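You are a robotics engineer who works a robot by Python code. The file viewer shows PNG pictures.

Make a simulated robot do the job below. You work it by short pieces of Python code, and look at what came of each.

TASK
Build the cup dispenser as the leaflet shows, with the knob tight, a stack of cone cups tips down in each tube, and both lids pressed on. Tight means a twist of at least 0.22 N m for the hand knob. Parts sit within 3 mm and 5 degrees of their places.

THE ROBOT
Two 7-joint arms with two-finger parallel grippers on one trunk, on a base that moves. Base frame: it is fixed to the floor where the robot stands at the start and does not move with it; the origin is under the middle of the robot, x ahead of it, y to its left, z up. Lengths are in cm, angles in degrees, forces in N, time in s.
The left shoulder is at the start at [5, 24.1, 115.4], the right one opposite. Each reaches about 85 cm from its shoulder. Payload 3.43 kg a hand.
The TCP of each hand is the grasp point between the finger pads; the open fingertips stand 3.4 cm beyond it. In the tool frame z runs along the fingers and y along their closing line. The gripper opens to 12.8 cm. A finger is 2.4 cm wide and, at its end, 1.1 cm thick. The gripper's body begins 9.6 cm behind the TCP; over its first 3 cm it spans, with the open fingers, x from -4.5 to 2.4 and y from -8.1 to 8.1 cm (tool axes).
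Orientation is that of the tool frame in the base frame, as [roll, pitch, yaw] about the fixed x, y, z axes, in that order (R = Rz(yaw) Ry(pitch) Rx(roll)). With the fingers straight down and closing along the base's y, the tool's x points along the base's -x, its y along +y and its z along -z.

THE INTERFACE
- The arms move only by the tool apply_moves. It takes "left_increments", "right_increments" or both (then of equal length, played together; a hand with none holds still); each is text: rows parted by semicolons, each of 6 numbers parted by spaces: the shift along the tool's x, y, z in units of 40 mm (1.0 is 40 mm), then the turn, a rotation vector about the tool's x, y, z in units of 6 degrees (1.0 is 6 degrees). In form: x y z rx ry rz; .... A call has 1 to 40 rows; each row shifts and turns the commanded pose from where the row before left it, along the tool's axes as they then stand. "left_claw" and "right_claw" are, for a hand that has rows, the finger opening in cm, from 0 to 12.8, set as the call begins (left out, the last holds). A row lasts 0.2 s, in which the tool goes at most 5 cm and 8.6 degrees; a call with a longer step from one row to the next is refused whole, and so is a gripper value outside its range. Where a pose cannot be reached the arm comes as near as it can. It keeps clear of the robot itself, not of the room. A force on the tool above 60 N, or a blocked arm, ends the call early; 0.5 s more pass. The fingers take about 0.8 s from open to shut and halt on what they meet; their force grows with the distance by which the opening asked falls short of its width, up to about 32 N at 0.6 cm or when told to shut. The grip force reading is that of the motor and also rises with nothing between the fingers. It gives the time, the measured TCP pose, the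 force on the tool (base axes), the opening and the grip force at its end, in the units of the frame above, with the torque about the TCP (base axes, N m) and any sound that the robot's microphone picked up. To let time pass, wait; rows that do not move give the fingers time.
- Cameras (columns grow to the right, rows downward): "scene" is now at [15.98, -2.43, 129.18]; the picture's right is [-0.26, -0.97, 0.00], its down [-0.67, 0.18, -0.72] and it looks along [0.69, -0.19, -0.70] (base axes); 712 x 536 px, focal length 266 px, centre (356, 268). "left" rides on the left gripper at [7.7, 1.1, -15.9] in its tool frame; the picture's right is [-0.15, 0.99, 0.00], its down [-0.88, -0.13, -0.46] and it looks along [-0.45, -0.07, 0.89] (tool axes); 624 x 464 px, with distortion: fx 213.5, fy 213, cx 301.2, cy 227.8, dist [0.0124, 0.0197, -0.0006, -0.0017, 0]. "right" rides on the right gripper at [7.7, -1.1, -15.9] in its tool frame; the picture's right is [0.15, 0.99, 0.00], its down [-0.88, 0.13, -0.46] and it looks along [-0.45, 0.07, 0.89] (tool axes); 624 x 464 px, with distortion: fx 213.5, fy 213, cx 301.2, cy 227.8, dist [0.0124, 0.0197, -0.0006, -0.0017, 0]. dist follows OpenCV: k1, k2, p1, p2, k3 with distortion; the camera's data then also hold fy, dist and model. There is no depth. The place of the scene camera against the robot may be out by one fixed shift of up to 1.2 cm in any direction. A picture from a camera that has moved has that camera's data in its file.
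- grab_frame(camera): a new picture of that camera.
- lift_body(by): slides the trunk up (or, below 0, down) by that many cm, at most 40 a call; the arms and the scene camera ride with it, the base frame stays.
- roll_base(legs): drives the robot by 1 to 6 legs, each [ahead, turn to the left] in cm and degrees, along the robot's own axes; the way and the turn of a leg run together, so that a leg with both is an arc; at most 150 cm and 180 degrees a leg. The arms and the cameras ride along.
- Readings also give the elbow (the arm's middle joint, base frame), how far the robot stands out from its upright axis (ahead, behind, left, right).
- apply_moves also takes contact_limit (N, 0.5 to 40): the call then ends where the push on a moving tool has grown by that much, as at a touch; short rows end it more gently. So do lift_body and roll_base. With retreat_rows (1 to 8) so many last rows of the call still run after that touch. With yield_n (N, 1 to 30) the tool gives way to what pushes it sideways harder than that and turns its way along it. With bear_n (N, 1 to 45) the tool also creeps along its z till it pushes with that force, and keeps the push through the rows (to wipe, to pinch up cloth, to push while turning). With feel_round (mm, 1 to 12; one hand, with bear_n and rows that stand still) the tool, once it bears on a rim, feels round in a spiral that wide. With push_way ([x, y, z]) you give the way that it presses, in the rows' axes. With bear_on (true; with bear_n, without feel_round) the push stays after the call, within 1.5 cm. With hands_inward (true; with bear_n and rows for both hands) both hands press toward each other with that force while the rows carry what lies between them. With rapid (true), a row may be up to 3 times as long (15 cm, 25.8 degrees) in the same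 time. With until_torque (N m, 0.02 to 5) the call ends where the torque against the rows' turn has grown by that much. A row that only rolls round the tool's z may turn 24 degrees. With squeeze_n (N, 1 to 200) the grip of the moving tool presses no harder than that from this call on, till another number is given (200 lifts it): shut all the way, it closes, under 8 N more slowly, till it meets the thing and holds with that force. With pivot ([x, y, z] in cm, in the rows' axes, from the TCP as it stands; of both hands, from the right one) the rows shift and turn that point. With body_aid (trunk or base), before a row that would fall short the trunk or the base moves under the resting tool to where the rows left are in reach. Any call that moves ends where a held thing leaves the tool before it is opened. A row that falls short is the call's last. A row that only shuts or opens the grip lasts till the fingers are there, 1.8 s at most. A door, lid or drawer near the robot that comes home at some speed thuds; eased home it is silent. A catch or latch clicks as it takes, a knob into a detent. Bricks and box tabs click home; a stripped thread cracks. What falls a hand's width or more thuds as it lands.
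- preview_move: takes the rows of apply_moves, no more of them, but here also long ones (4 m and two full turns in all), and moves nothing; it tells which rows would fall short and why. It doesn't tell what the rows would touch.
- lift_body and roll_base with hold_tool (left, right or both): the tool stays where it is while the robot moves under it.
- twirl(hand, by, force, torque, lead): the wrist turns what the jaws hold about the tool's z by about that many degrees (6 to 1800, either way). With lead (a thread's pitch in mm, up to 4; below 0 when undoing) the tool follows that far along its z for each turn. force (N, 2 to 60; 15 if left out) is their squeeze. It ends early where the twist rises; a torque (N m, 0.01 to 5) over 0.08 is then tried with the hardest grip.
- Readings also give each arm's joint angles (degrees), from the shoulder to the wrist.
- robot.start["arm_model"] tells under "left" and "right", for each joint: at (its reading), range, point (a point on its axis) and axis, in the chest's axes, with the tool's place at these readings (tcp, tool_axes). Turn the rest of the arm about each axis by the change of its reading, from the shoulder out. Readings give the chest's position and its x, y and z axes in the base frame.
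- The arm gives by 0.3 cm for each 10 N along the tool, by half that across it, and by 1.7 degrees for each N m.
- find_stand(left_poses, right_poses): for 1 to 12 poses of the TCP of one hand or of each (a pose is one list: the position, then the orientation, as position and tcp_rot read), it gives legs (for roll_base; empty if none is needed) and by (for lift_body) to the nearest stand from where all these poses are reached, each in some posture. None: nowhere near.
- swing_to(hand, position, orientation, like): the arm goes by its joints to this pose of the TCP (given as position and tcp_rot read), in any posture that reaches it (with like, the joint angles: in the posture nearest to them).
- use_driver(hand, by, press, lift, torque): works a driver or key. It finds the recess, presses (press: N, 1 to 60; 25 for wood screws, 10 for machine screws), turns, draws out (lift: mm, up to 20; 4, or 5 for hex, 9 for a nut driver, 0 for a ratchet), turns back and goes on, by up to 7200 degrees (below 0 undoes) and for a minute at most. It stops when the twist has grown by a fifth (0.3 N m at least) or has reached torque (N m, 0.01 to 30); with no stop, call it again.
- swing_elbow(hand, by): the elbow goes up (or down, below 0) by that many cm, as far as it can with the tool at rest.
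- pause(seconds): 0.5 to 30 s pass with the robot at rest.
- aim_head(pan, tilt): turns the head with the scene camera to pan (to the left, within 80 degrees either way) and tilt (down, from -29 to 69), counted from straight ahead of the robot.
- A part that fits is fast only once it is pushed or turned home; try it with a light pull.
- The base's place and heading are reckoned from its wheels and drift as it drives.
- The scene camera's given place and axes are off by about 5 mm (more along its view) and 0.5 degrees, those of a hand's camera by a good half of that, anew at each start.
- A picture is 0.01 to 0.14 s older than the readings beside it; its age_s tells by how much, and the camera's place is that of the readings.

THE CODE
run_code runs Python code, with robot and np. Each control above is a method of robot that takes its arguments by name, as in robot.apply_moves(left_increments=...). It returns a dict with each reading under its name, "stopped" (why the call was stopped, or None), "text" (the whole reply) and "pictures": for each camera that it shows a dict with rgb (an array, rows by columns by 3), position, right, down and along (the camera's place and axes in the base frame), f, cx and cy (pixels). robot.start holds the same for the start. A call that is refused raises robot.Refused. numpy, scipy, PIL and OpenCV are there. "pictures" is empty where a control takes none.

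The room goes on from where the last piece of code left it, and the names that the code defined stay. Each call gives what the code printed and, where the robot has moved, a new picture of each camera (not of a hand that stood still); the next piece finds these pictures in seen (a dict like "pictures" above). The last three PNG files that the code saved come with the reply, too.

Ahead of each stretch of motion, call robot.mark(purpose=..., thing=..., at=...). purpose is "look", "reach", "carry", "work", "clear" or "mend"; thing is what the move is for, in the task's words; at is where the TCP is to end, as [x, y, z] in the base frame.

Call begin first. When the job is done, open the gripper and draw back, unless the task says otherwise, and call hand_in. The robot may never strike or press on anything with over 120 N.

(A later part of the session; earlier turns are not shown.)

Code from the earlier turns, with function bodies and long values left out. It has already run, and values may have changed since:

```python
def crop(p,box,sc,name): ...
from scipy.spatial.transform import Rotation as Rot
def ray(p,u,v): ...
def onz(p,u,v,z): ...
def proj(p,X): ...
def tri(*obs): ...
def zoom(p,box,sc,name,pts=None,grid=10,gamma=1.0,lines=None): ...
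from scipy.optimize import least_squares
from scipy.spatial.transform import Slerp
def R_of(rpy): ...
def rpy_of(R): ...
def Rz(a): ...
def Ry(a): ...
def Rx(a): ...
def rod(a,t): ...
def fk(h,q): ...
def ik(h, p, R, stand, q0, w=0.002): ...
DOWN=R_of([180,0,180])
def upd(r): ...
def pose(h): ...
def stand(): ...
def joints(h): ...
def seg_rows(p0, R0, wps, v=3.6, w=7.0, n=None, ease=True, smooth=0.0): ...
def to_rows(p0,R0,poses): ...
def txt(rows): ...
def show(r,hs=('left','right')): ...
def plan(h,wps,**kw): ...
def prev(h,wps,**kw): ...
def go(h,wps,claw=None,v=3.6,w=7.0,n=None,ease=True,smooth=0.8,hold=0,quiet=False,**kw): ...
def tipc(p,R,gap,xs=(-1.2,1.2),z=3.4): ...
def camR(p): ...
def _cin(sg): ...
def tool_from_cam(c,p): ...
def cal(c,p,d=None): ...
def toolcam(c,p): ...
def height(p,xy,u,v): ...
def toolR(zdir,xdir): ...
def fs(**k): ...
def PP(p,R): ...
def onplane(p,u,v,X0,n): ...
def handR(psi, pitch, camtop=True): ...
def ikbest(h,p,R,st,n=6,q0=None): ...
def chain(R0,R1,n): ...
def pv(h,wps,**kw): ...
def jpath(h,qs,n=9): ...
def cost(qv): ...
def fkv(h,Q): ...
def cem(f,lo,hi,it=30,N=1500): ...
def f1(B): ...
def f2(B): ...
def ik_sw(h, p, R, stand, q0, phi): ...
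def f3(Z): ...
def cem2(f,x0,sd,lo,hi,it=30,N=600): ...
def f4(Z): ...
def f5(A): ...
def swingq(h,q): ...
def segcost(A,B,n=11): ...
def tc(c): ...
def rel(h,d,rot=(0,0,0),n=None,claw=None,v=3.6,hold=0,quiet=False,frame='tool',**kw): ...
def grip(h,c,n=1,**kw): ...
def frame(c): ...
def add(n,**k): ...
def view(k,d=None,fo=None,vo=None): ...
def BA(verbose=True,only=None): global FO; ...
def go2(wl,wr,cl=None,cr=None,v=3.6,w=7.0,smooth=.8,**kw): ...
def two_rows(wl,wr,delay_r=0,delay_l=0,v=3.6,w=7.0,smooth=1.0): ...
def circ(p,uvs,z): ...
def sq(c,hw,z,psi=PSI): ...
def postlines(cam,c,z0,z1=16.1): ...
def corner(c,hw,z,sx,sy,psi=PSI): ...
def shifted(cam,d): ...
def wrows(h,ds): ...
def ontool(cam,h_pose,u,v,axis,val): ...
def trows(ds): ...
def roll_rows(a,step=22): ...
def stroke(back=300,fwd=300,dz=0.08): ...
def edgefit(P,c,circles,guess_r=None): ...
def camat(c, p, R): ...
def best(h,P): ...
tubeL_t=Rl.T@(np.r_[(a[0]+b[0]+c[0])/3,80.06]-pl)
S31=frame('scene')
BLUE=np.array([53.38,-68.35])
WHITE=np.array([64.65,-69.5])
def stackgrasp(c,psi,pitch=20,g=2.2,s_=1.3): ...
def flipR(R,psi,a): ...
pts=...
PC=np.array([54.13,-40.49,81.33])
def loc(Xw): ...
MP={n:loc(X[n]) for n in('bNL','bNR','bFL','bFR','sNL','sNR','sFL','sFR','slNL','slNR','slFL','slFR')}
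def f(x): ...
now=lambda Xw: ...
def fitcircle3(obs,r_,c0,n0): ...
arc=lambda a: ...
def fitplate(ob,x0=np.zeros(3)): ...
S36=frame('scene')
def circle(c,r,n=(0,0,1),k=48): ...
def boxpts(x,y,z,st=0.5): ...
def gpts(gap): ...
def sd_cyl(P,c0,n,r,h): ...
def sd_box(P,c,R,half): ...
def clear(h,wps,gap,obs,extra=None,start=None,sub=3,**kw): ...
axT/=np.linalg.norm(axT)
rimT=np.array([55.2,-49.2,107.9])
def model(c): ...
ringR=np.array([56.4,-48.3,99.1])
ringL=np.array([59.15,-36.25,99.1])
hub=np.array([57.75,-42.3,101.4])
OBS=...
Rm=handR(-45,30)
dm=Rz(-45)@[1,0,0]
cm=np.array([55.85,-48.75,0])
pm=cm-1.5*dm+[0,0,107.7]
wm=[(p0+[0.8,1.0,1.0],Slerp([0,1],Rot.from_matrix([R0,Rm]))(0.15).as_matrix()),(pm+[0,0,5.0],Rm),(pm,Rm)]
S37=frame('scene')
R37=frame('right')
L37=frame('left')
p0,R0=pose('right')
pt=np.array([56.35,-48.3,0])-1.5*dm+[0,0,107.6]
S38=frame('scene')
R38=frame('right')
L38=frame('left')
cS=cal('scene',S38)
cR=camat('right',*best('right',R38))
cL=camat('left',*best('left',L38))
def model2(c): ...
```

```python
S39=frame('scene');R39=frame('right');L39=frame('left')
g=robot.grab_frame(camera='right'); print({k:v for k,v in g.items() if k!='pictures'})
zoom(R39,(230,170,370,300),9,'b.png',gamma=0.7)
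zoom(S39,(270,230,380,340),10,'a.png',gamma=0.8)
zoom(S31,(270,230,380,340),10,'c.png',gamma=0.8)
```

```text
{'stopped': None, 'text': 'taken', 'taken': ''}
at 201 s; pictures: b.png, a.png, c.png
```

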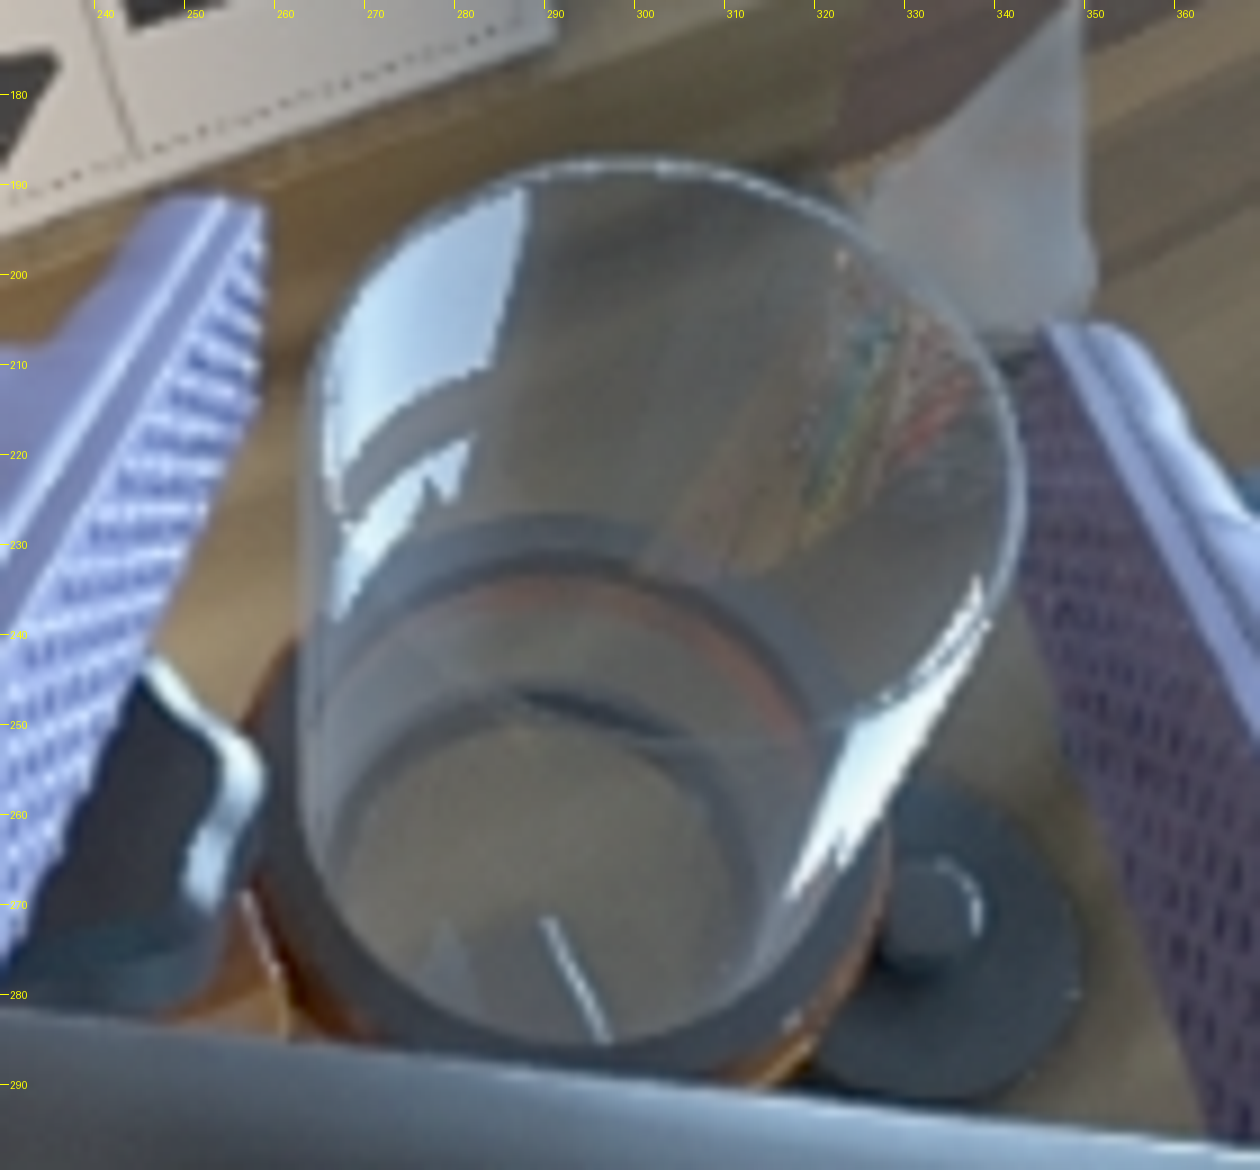

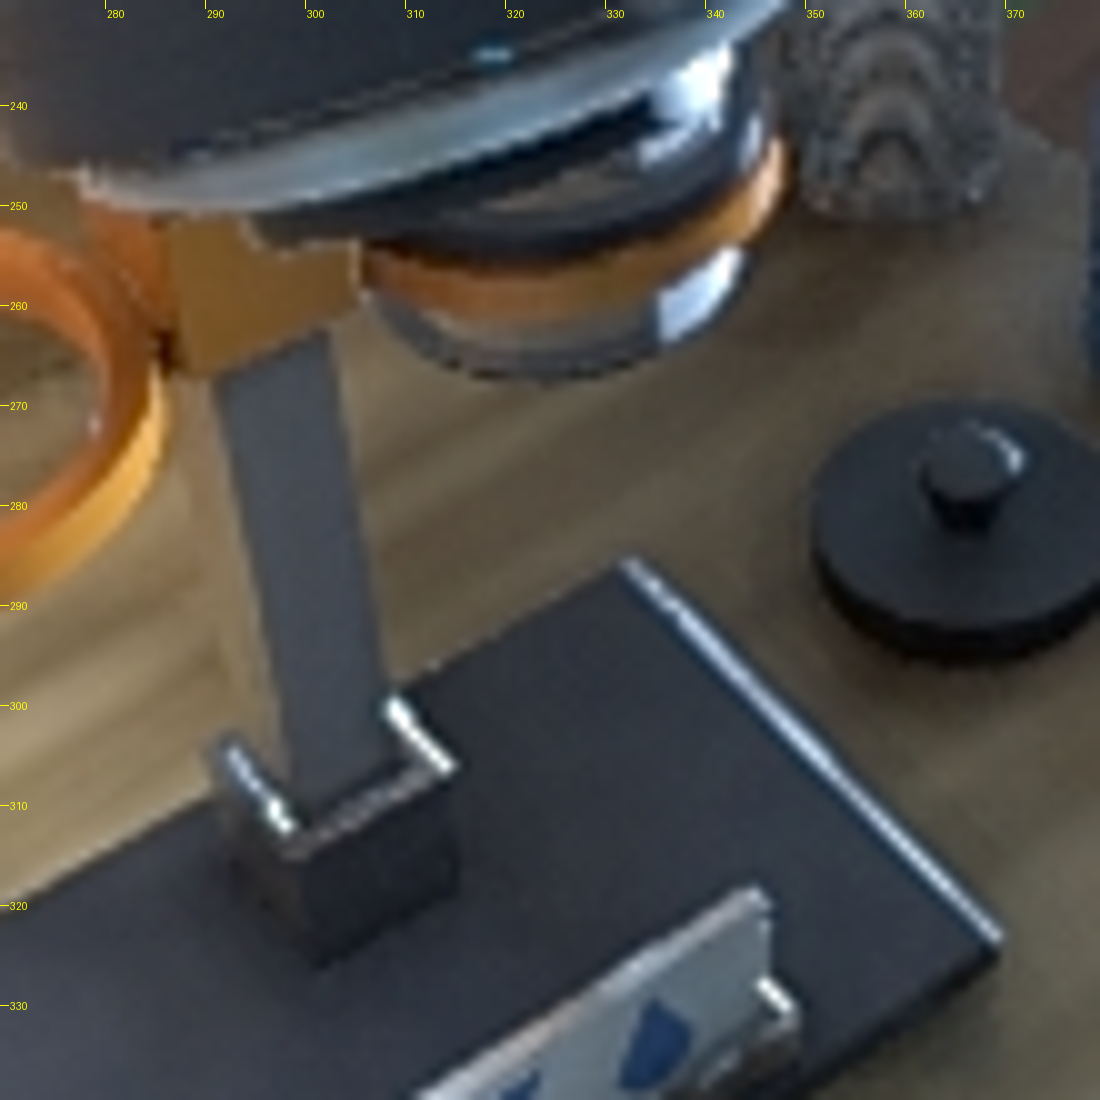

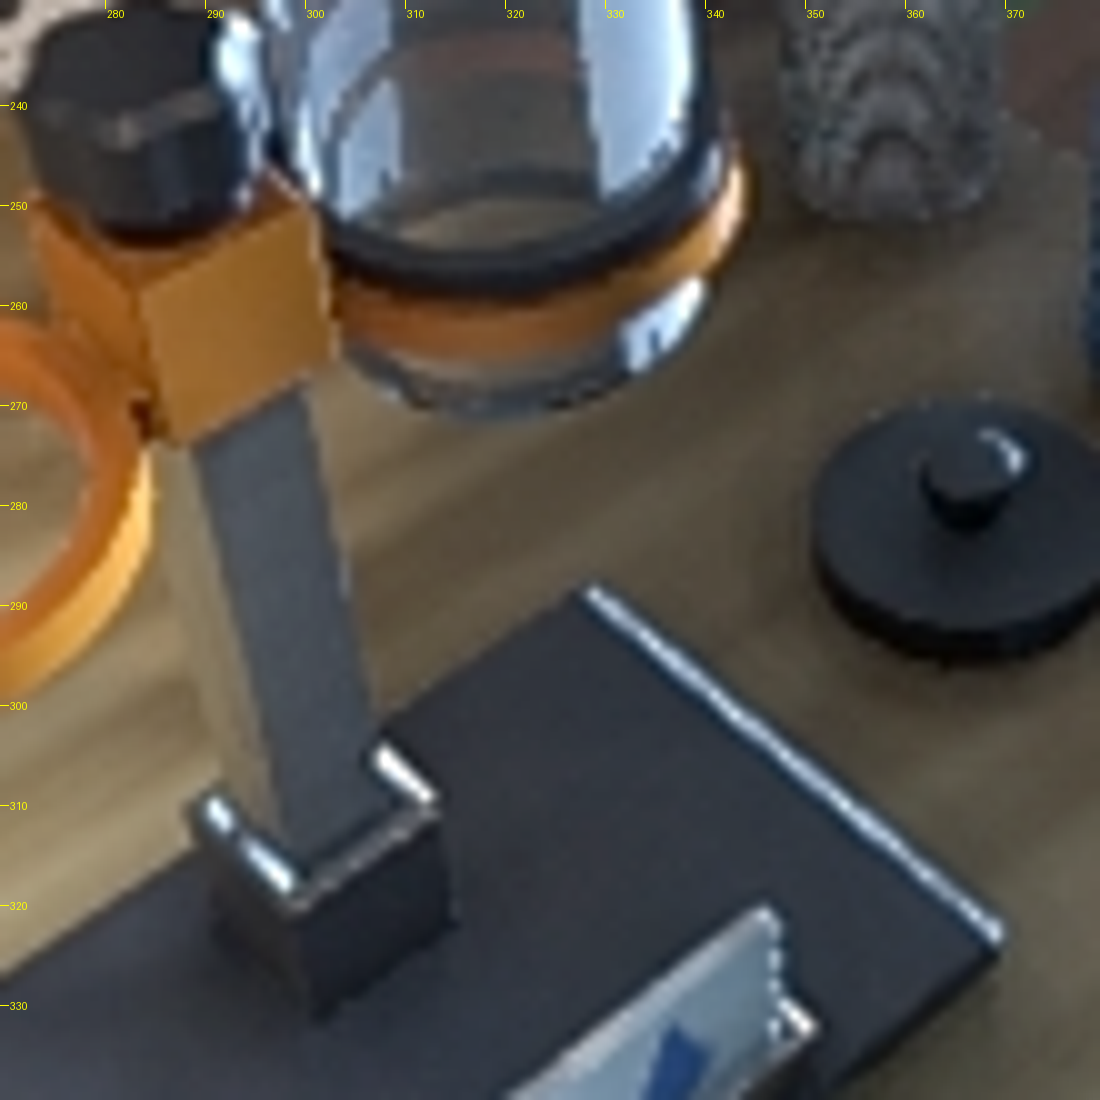

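```python
c0=cal('scene',S31); c1=cal('scene',S36)
print(c0['position'],c1['position'])
pre_={'sFL':((299,319.8),84.4),'sFR':((313.3,310.3),84.4),'sbFL':((301.3,331.3),81.33),'pFR':((328.3,288.3),81.33),'pNR':((370,323.3),81.33)}
now_={'sFL':(298.7,314.5),'sFR':(315,306.3),'sbFL':(301.3,326),'pFR':(331.8,285.3),'pNR':(369.8,323.8)}
P0={k:onz(c0,*v[0],v[1]) for k,v in pre_.items()}; print({k:v.round(2) for k,v in P0.items()})
def mv(x,P): return PC+[x[0],x[1],0]+Rz(x[2])@(P-PC)
o=least_squares(lambda x:np.concatenate([proj(c1,mv(x,P0[k]))[0]-now_[k] for k in P0]),[0.7,-0.85,-5]); print(o.x,o.fun.round(1))
for nm,a,b,z in [('TL',(283.3,258.3),(285.3,251.5),101.4),('TR',(300.5,249.6),(302.7,243.3),101.4),('BR',(302.8,265.8),(305.2,259.5),98),('BL',(286.5,274.3),(288,267.3),98)]:
    P=onz(c0,*a,z); Q=mv(o.x,P); print(nm,P.round(2),Q.round(2),'pred',proj(c1,Q)[0].round(1),'seen',b,'-> at same z',(onz(c1,*b,z)-Q).round(2))
cR=camat('right',*best('right',R39))
pts=[(298,186.7),(310,188),(322,193.5),(334,203),(341,213),(343.5,224),(341.5,234),(263,216),(266,205.5),(275,194.5),(286,188.5)]
print(circ(cR,pts,107.4),circ(cR,pts,107.2),circ(cR,pts,107.6))
zoom(S36,(270,220,380,340),9,'a.png',gamma=0.8)
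```

```text
[ 27.82 -22.85 128.79] [ 27.81 -22.84 128.78]
{'sFL': array([ 56.21, -39.65,  84.4 ]), 'sFR': array([ 55.65, -43.09,  84.4 ]), 'sbFL': array([ 55.69, -39.17,  81.33]), 'pFR': array([ 59.41, -51.28,  81.33]), 'pNR': array([ 45.79, -49.56,  81.33])}
[ 0.82 -0.71 -5.31] [ 0.6  0.  -0.8 -0.  -0.   0.   0.4  0.5 -0.2 -0.3]
TL [ 55.68 -39.44 101.4 ] [ 56.6 -40.3 101.4] pred [283.7 252.9] seen (285.3, 251.5) -> at same z [ 0.07 -0.38  0.  ]
TR [ 55.14 -42.51 101.4 ] [ 55.78 -43.3  101.4 ] pred [301.5 245.4] seen (302.7, 243.3) -> at same z [ 0.25 -0.51  0.  ]
BR [ 55.11 -42.31  98.  ] [ 55.76 -43.1   98.  ] pred [303.6 261.5] seen (305.2, 259.5) -> at same z [ 0.17 -0.53  0.  ]
BL [ 55.71 -39.27  98.  ] [ 56.64 -40.14  98.  ] pred [286.8 268.8] seen (288, 267.3) -> at same z [ 0.12 -0.36  0.  ]
Traceback (most recent call last):
  File "code100", line 10, in <module>
    cR=camat('right',*best('right',R39))
  File "code78", line 4, in camat
    t=tc(c); q=dict(t); q['position']=p+R@t['position']
  File "code38", line 2, in tc
    def tc(c): return cal(c,toolcam(c,P0[c]))
                                      ~~^^^
KeyError: 'right'
at 201 s; pictures: none, as the robot has not moved
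```

```python
P0=robot.start['pictures']
cR2=camat('right',*best('right',R38)); print(cR2['position'],cR['position'],cR2['along'],cR['along'])
cR=camat('right',*best('right',R39))
pts=[(298,186.7),(310,188),(322,193.5),(334,203),(341,213),(343.5,224),(341.5,234),(263,216),(266,205.5),(275,194.5),(286,188.5)]
print(circ(cR,pts,107.4),circ(cR,pts,107.2),circ(cR,pts,107.6))
print(tool_from_cam('right',R39)[0],pose('right')[0])
```

```text
[ 49.41 -39.86 122.15] [ 49.41 -39.86 122.15] [ 0.34 -0.43 -0.83] [ 0.34 -0.43 -0.83]
(array([ 56.09, -48.43]), 3.45, 0.09) (array([ 56.18, -48.55]), 3.5, 0.09) (array([ 56.  , -48.31]), 3.41, 0.09)
[ 55.43 -47.51 107.72] [ 55.37 -47.33 107.75]
at 201 s; pictures: none, as the robot has not moved
```

```python
TRt=np.array([56.15,-48.5,107.35]); ringR=np.array([56.2,-48.45,99.1]); ringL=np.array([59.15,-36.15,99.1]); hub=np.array([57.7,-42.3,101.4])
PCn=np.array([54.9,-41.25,81.33]); PSIn=-12.8
print(BLUE,WHITE,{k:np.round(v,1) for k,v in MP.items()})
def sd_stack(W,c):
    d=W-np.r_[c[:2],80.06]; rr=np.hypot(d[:,0],d[:,1]); z=d[:,2]
    rad=np.clip(np.interp(z,[0,7.7,16],[3.05,3.05,0.1]),0,None); return np.hypot(np.maximum(rr-rad,0),np.maximum(z-16,0))+np.minimum(rr-rad,0)*(z<16)
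BASE={'table':lambda W:W[:,2]-80.06,
 'tubeR':lambda W:sd_cyl(W,np.r_[TRt[:2],95.3],(0,0,1),3.5,12.1),'knob':lambda W:sd_cyl(W,np.r_[hub[:2],97],(0,0,1),1.9,7.05),
 'ringL':lambda W:sd_cyl(W,ringL-[0,0,1.6],(0,0,1),4.5,1.7),'ringR':lambda W:sd_cyl(W,ringR-[0,0,1.6],(0,0,1),4.5,2.3),
 'post':lambda W:sd_cyl(W,np.r_[hub[:2],80],(0,0,1),2.2,18),'plate':lambda W:sd_box(W,PCn-[0,0,.65],Rz(PSIn),(7,10,.7)),
 'sign':lambda W:sd_box(W,PCn+Rz(PSIn)@[-5,0,2.5],Rz(PSIn),(1,5.5,2.8)),
 'lidR':lambda W:np.minimum(sd_cyl(W,[53.85,-58.88,80],(0,0,1),3.9,1.55),sd_cyl(W,[53.85,-58.88,80],(0,0,1),1.3,3.1)),
 'blue':lambda W:sd_stack(W,BLUE),'white':lambda W:sd_stack(W,WHITE),
 'handle':lambda W:sd_box(W,[33,-75,89],np.eye(3),(2.5,4.5,8)),'glass':lambda W:W[:,1]+78,'shelf':lambda W:sd_box(W,[90,-40,100],Rz(-6),(12,60,25))}
pgB,RgB=stackgrasp(BLUE[:2],-30,20,2.05); preB=pgB-5.8*RgB[:,2]+[0,0,0.6]
p0,R0=pose('right'); sl=Slerp([0,1],Rot.from_matrix([R0,RgB]))
wr=[(p0+[-2.2,2.2,5.0],R0),(np.array([47.5,-52,113.5]),sl(.3).as_matrix()),(np.array([44.5,-61.5,108]),sl(.7).as_matrix()),(np.array([45.5,-63.9,94]),RgB),(preB,RgB)]
for g in (8.5,9.4): print(g,clear('right',wr,g,BASE,smooth=1.0))
print('grasp',clear('right',[(pgB,RgB)],7.8,BASE,start=(preB,RgB),smooth=0))
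print(pv('right',wr+[(pgB,RgB)],smooth=1.0))
RLi=Rz(140-180)@DOWN; print(rpy_of(RLi),rpy_of(DOWN))
hovL=np.r_[ringL[:2],101.2]-RLi@tubeL_t; seatL=np.r_[ringL[:2],95.35]-RLi@tubeL_t
pl0,Rl0=pose('left')
wl=[(pl0+[-2,-4,1.2],Slerp([0,1],Rot.from_matrix([Rl0,RLi]))(.4).as_matrix()),(hovL+[0.1,0.5,1.2],RLi)]
tubepts=np.vstack([circle([0,0,z],3.5) for z in (12.53,11,7,5,3,0.5)]+[circle([0,0,z],4.2) for z in (8.8,8.3)])
print(clear('left',wl,6.9,BASE,extra=tubepts))
print(clear('left',[(seatL,RLi)],8.0,{k:BASE[k] for k in('knob','tubeR')},start=(hovL,RLi)))
print(pv('left',wl+[(seatL,RLi)]))
```

```text
[ 53.38 -68.35] [ 64.65 -69.5 ] {'bNL': array([-6.9,  9.9,  0. ]), 'bNR': array([-6.9, -9.9, -0. ]), 'bFL': array([6.9, 9.9, 0. ]), 'bFR': array([ 6.9, -9.9,  0. ]), 'sNL': array([1.2, 1.9, 4.1]), 'sNR': array([ 1.1, -1.9,  4.1]), 'sFL': array([4.9, 1.8, 4.1]), 'sFR': array([ 4.9, -1.9,  4.1]), 'slNL': array([-6.5,  4.9,  1.5]), 'slNR': array([-6.5, -5. ,  1.5]), 'slFL': array([-5.1,  5. ,  1.5]), 'slFR': array([-5.1, -5. ,  1.5]), 'hNLt': array([ 1.3,  1.7, 19.9]), 'hNRt': array([ 1.3, -1.7, 19.9]), 'hFLt': array([ 4.7,  1.7, 19.9]), 'hNLb': array([ 1.3,  1.7, 16.5]), 'hNRb': array([ 1.3, -1.7, 16.5])}
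8.5 (16, [((0.48, 1), ('f+', 'tubeR')), ((0.87, 2), ('f-', 'tubeR')), ((1.57, 16), ('f-', 'lidR')), ((2.02, 1), ('f-', 'knob')), ((2.66, 16), ('f+', 'blue')), ((2.66, 16), ('f-', 'blue')), ((2.96, 16), ('body', 'handle'))])
9.4 (16, [((0.93, 1), ('f+', 'tubeR')), ((1.31, 2), ('f-', 'tubeR')), ((1.35, 16), ('f-', 'lidR')), ((2.02, 1), ('f-', 'knob')), ((2.96, 16), ('body', 'handle'))])
grasp (4, [((-0.05, 4), ('f-', 'lidR')), ((0.48, 4), ('f+', 'table')), ((0.48, 4), ('f-', 'table')), ((0.85, 3), ('f+', 'blue')), ((0.85, 3), ('f-', 'blue')), ((1.82, 4), ('body', 'table')), ((2.7, 2), ('body', 'handle'))])
(18, 'every row is in reach')
[180.   0. 140.] [180.   0. 180.]
(7, [((1.42, 7), ('held', 'knob'))])
(4, [((0.43, 4), ('f-', 'knob'))])
(9, 'every row is in reach')
at 201 s; pictures: scene
```

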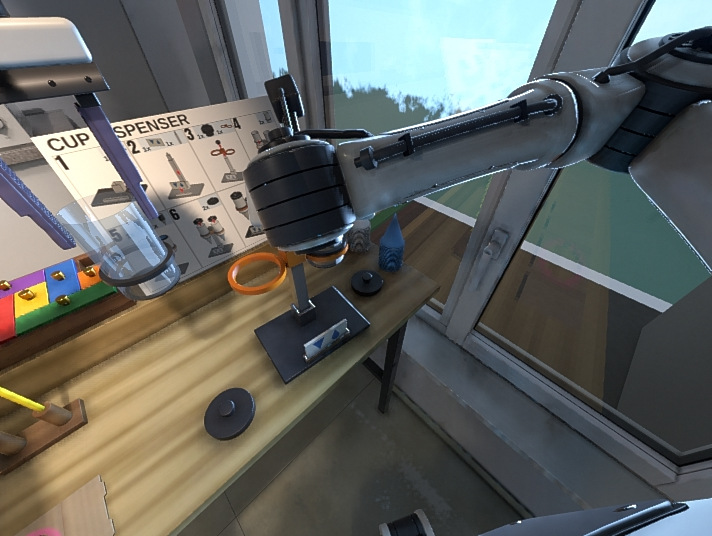

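```python
pgB,RgB=stackgrasp(BLUE[:2],-30,20,2.3); preB=pgB-6.0*RgB[:,2]+[0,0,0.6]
wr=[(p0+[-2.3,2.0,5.8],R0),(np.array([47.5,-52,114]),sl(.3).as_matrix()),(np.array([44.5,-61.0,108]),sl(.7).as_matrix()),(np.array([45.5,-63.7,94]),RgB),(preB,RgB)]
print(clear('right',wr,9.0,BASE,smooth=0.8))
a,b=two_rows(wl,wr,delay_l=7,smooth=0.8); print(len(a))
robot.mark(purpose='carry',thing='left tube (right hand clears the right tube and reaches for the blue cups)',at=wl[-1][0].tolist())
r=upd(robot.apply_moves(left_increments=txt(a),right_increments=txt(b),right_claw=9.3,squeeze_n=20)); show(r)
S40=frame('scene');R40=frame('right');L40=frame('left')
cS=cal('scene',S40); cR=camat('right',*best('right',R40)); cL=camat('left',*best('left',L40))
pl,Rl=best('left',L40); tb=pl+Rl@tubeL_t; print('tube bottom',tb)
def model3(c): return [proj(c,circle(ringL,4.45)),proj(c,circle(ringL,3.62)),proj(c,circle(tb,3.5)),proj(c,circle(TRt,3.5))]
zoom(S40,(200,150,380,320),6,'a.png',gamma=0.8,lines=model3(cS))
zoom(L40,(200,100,380,260),7,'b.png',gamma=0.8)
```

```text
(16, [((0.73, 1), ('f+', 'tubeR')), ((1.19, 2), ('f-', 'tubeR')), ((1.62, 16), ('f-', 'lidR')), ((2.02, 1), ('f-', 'knob')), ((2.97, 16), ('f+', 'blue')), ((2.97, 16), ('f-', 'blue'))])
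16
t 204.9 stopped: None
left [59.08, -35.76, 114.97] [179.8, 0.2, 139.9] F [0.3, 0.6, 0.0] T [0.02, 0.03, -0.01] gap 6.93 17.8 q [119.2, 11.5, -92.3, 65.8, -65.1, 104.7, -127.6] elb [58.28, -6.95, 130.02]
right [46.62, -64.4, 85.34] [-179.6, -70.1, -30.6] F [-0.4, 0.0, 0.1] T [0.01, 0.0, 0.02] gap 9.32 0.1 q [70.7, 59.7, -111.6, 115.1, -23.2, -54.2, -68.0] elb [4.09, -64.02, 108.92]
   left joints allow a turn about the tool's z of : [40.0, -320.0]
   right joints allow a turn about the tool's z of : [360.0, -120.0]
   stops so far : 1, the hardest at 65 N
   stand [15.99, -11.12, -35.6] [15.96, -11.4, 115.27]
tube bottom [ 59.17 -35.76 102.44]
at 205 s; pictures: scene, right, left, a.png, b.png
```

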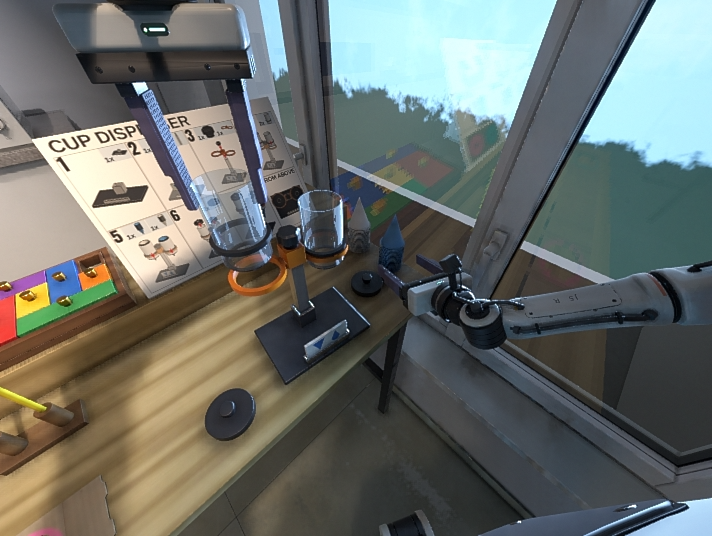

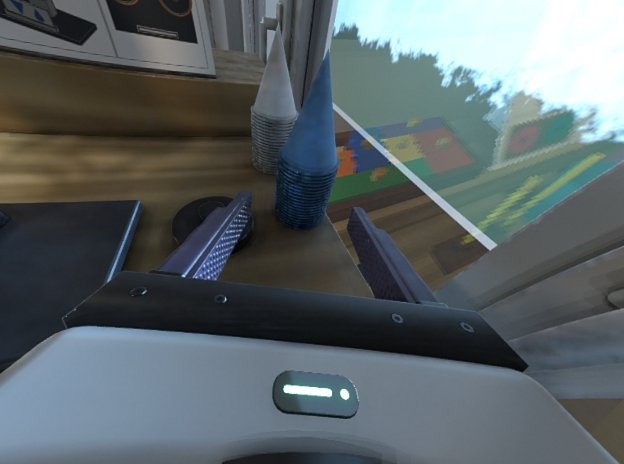

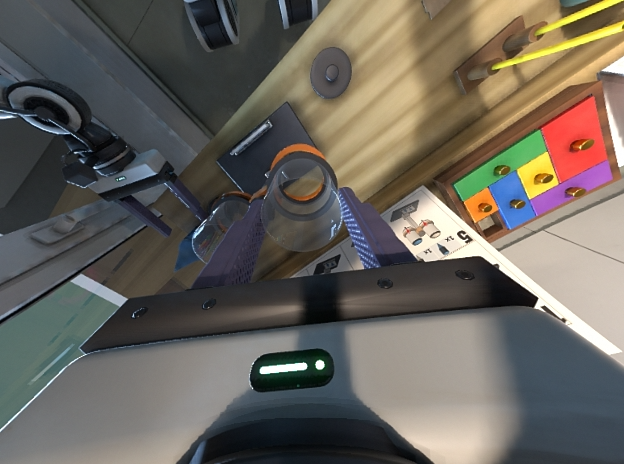

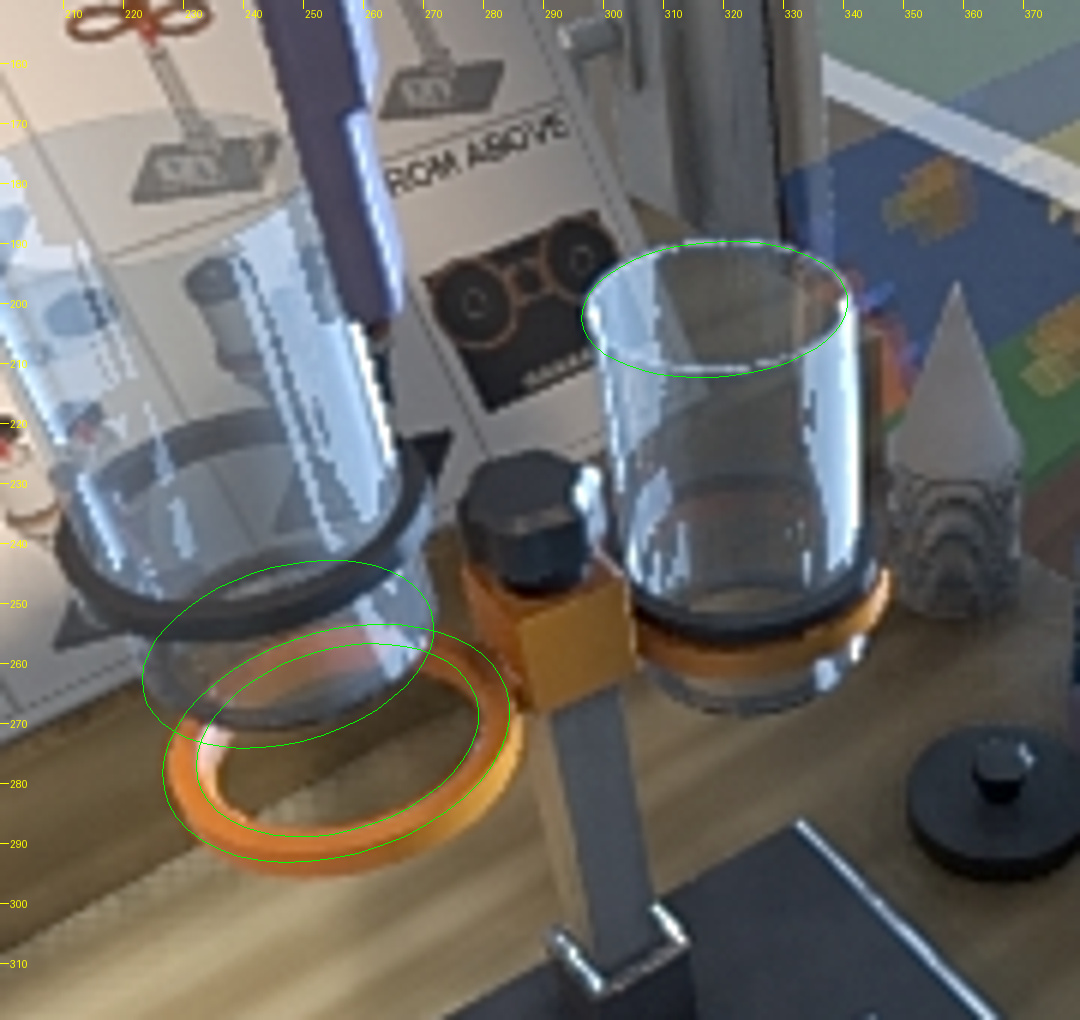

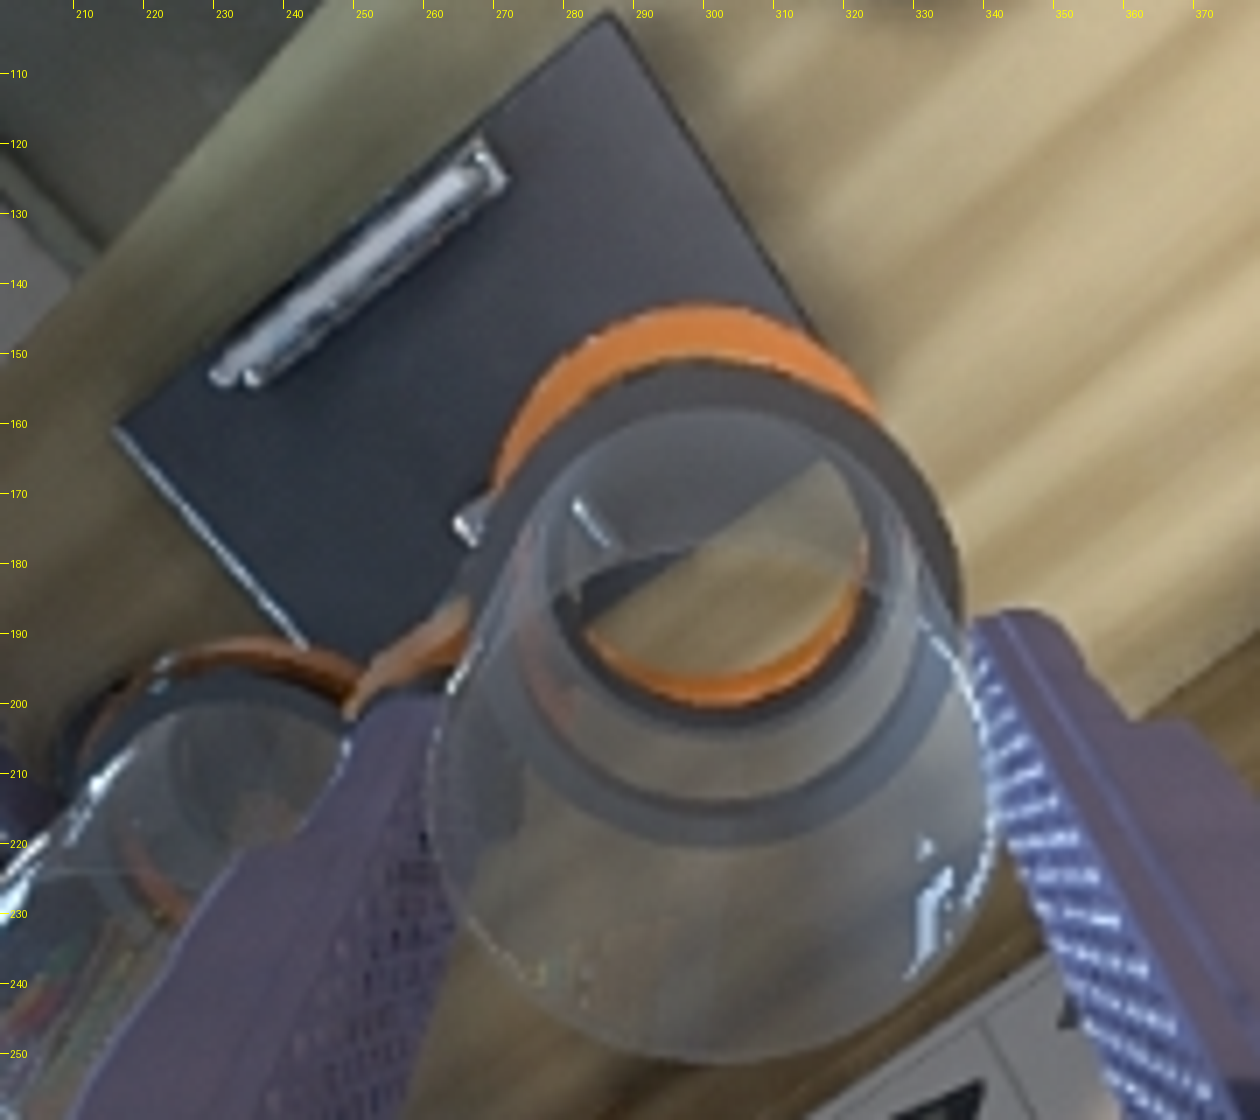

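```python
def fitc(obs,r_,c0,fixz=None):
    def g(y):
        z=y[2] if fixz is None else fixz
        return np.array([np.linalg.norm(onz(c,u,v,z)[:2]-y[:2])-r_ for c,u,v in obs])
    o=least_squares(g,np.array(c0,float)); x=o.x.copy()
    if fixz is not None: x[2]=fixz
    return x.round(2),np.abs(o.fun).max().round(2)
O=lambda c,l:[(c,u,v) for u,v in l]
topL=[(261,212),(266,230),(280,244.5),(302,251),(325,245),(338,230),(342,214),(264,197),(337,195)]
lipL=[(283,190),(290,197.5),(301,200.5),(313,197),(320,189),(323.5,178),(321,168)]
colL=[(300,150.5),(282,156),(271,168),(318,156),(330,167),(336.5,182),(266,182)]
print('top',fitc(O(cL,topL),3.5,[59,-36,114]))
print('lip',fitc(O(cL,lipL),2.8,[59,-36,103]),circ(cL,lipL,103.2),circ(cL,lipL,103.6))
print('collar',fitc(O(cL,colL),4.2,[59,-36,106]),circ(cL,colL,106.5))
botS=[(224,263.5),(229,268.7),(240,271.3),(252,269.5),(262,264.5),(269,257.5),(271.5,251)]
print('bottom scene',[circ(cS,botS,z) for z in(102.4,102.7,103.0)])
ro=[(270,169),(272,162),(277,153.5),(285,147),(293,143.5),(300,142.7),(308,143.8),(316,148),(322,154),(325,159)]
ri=[(284,189),(291,194.3),(300,196.5),(308,195.3),(315,191.5),(320,185),(322,178)]
for z in(97.6,98.3,99.1): print(z,'ring outer',circ(cL,ro,z),'inner',circ(cL,ri,z),fitc(O(cL,ro),4.4,[59,-36,99],z),fitc(O(cL,ri),3.62,[59,-36,99],z))
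print(pl,rpy_of(Rl),pose('left')[0],tool_from_cam('left',L40)[0])
zoom(S40,(205,225,300,305),12,'a.png',gamma=0.8)
```

```text
top (array([ 59.24, -35.93, 113.89]), np.float64(0.09))
lip (array([ 58.87, -35.5 , 103.75]), np.float64(0.07)) (array([ 58.97, -35.61]), 2.86, 0.07) (array([ 58.9 , -35.53]), 2.81, 0.07)
collar (array([ 59.18, -35.92, 105.78]), np.float64(0.06)) (array([ 59.02, -35.75]), 4.07, 0.06)
bottom scene [(array([ 59.76, -36.11]), 3.49, 0.05), (array([ 59.4 , -35.96]), 3.45, 0.05), (array([ 59.04, -35.81]), 3.42, 0.05)]
97.6 ring outer (array([ 59.2 , -36.27]), 4.48, 0.06) inner (array([ 59.55, -36.36]), 3.36, 0.03) (array([ 59.12, -36.21,  97.6 ]), np.float64(0.09)) (array([ 59.26, -36.18,  97.6 ]), np.float64(0.15))
98.3 ring outer (array([ 59.09, -36.14]), 4.38, 0.05) inner (array([ 59.43, -36.23]), 3.28, 0.03) (array([ 59.1 , -36.16,  98.3 ]), np.float64(0.05)) (array([ 59.07, -36.01,  98.3 ]), np.float64(0.18))
99.1 ring outer (array([ 58.96, -36.  ]), 4.27, 0.05) inner (array([ 59.3 , -36.08]), 3.2, 0.03) (array([ 59.09, -36.1 ,  99.1 ]), np.float64(0.1)) (array([ 58.85, -35.81,  99.1 ]), np.float64(0.21))
[ 59.11 -35.79 114.97] [179.78   0.13 139.98] [ 59.08 -35.76 114.97] [ 59.14 -35.81 114.96]
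at 205 s; pictures: a.png
```

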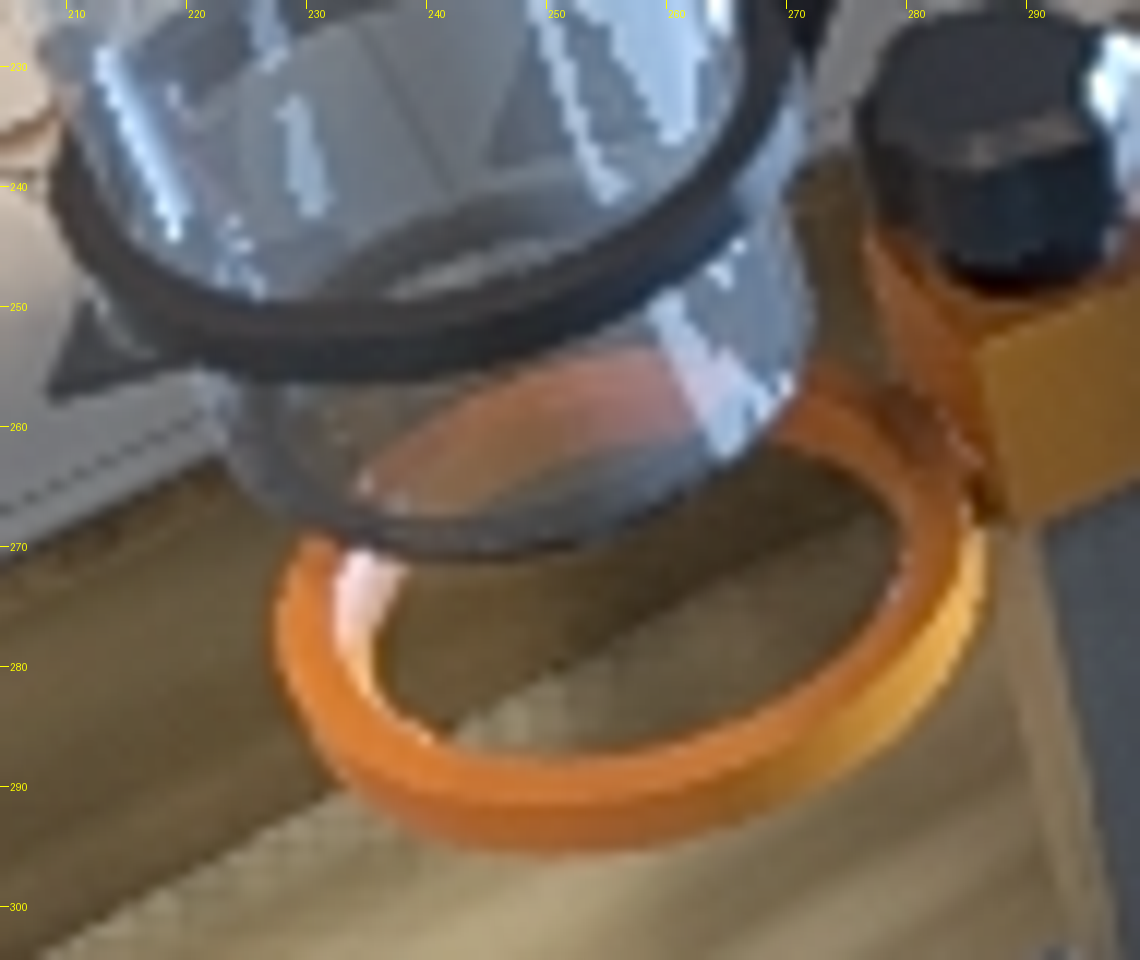

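```python
pl0,Rl0=pose('left')
robot.mark(purpose='carry',thing='left tube',at=(pl0+[0.08,-0.45,-6.8]).tolist())
ds=[(0.04,-0.2,-0.4),(0.04,-0.2,-0.8),(0,-0.05,-1.0),(0,0,-0.9),(0,0,-0.6),(0,0,-0.6),(0,0,-0.8),(0,0,-0.8),(0,0,-0.6),(0,0,-0.4),(0,0,-0.3),(0,0,-0.3)]
r=upd(robot.apply_moves(left_increments=txt(wrows('left',ds)),contact_limit=4)); show(r,('left',))
S41=frame('scene');L41=frame('left')
zoom(S41,(200,170,380,330),6,'a.png',gamma=0.8)
zoom(L41,(200,100,380,260),6,'b.png',gamma=0.8)
```

```text
t 208.8 stopped: stopped in row 12 (left hand): the force on the tool changed by as much as was asked; the commanded pose now lies on the row's line, as far along as the tool got
left [59.3, -36.15, 107.9] [179.8, -0.5, 140.1] F [0.2, 0.4, 1.2] T [0.05, 0.07, 0.0] gap 6.93 18.5 q [112.8, 14.1, -94.4, 73.4, -69.0, 97.8, -124.7] elb [60.27, -6.55, 126.74]
   left joints allow a turn about the tool's z of : [50.0, -320.0]
   stops so far : 1, the hardest at 65 N
   stopped in row 12 (left hand) : the force on the tool changed by as much as was asked; the commanded pose now lies on the row's line, as far along as the tool got
   stand [15.99, -11.12, -35.6] [15.95, -11.38, 115.27]
at 209 s; pictures: scene, left, a.png, b.png
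```

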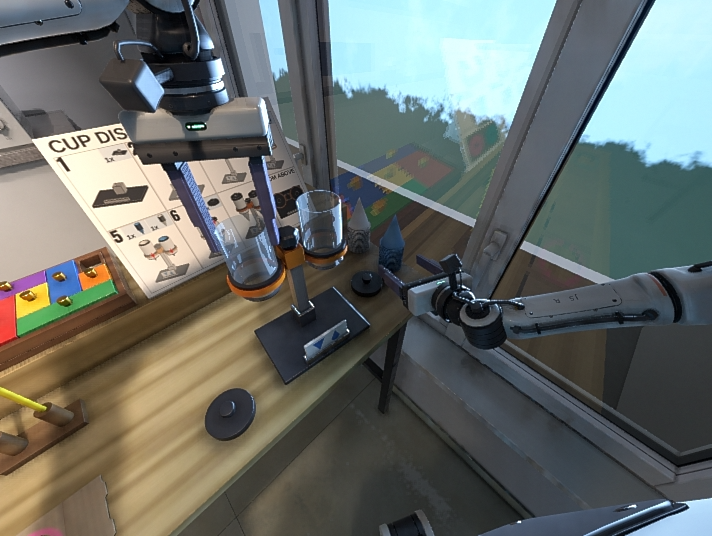

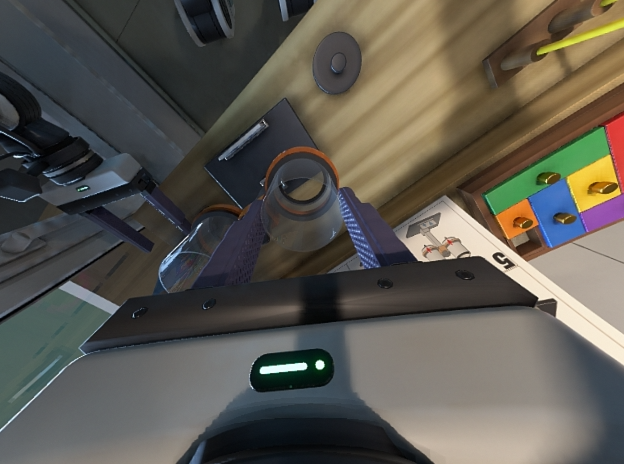

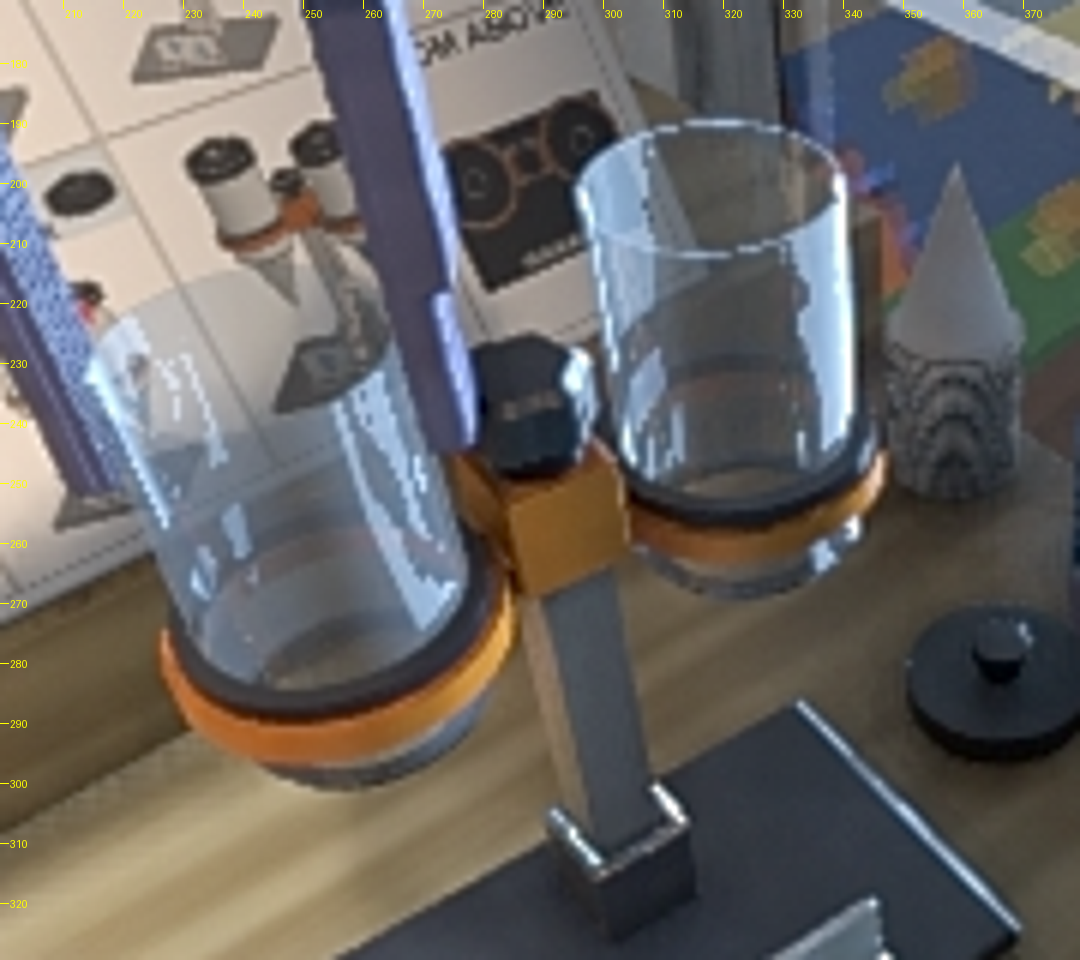

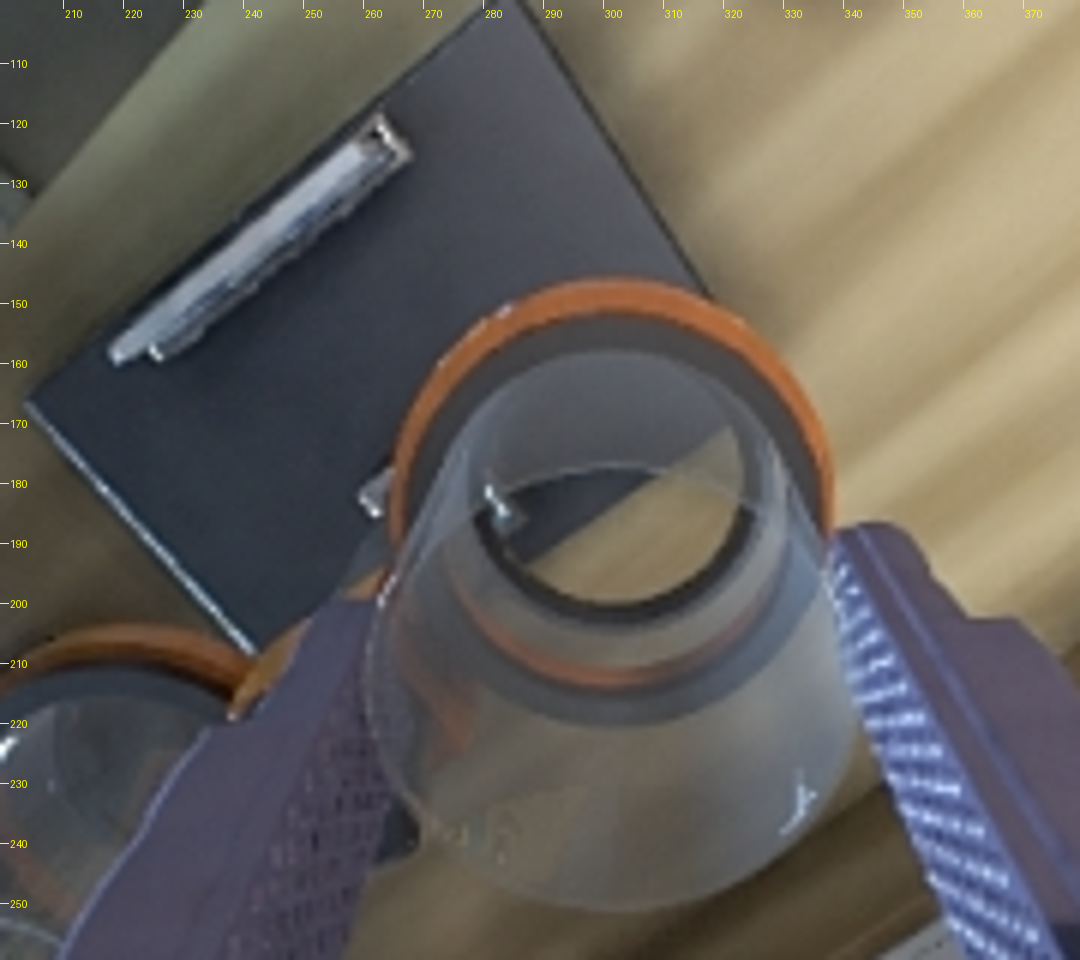

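```python
R41=frame('right'); cR=camat('right',*best('right',R41)); cL=camat('left',*best('left',L41)); cS=cal('scene',S41)
def stk(c,B): return [proj(c,circle(np.r_[B[:2],80.06],3.0)),proj(c,circle(np.r_[B[:2],87.76],3.0)),proj(c,[np.r_[B[:2],87.76],np.r_[B[:2],96]])]
zoom(R41,(160,0,380,270),4.5,'a.png',gamma=0.6,lines=stk(cR,BLUE)+stk(cR,WHITE)+[proj(cR,circle([53.85,-58.88,81.45],3.87))])
zoom(L41,(300,20,380,110),12,'b.png',gamma=0.8,lines=[proj(cL,circle([53.82,-21.28,81.45],3.87)),proj(cL,circle([53.82,-21.28,83.0],1.25))])
zoom(S41,(195,380,265,450),14,'c.png',gamma=0.7,lines=[proj(cS,circle([53.82,-21.28,81.45],3.87)),proj(cS,circle([53.82,-21.28,83.0],1.25))])
```

```text
at 209 s; pictures: a.png, b.png, c.png
```

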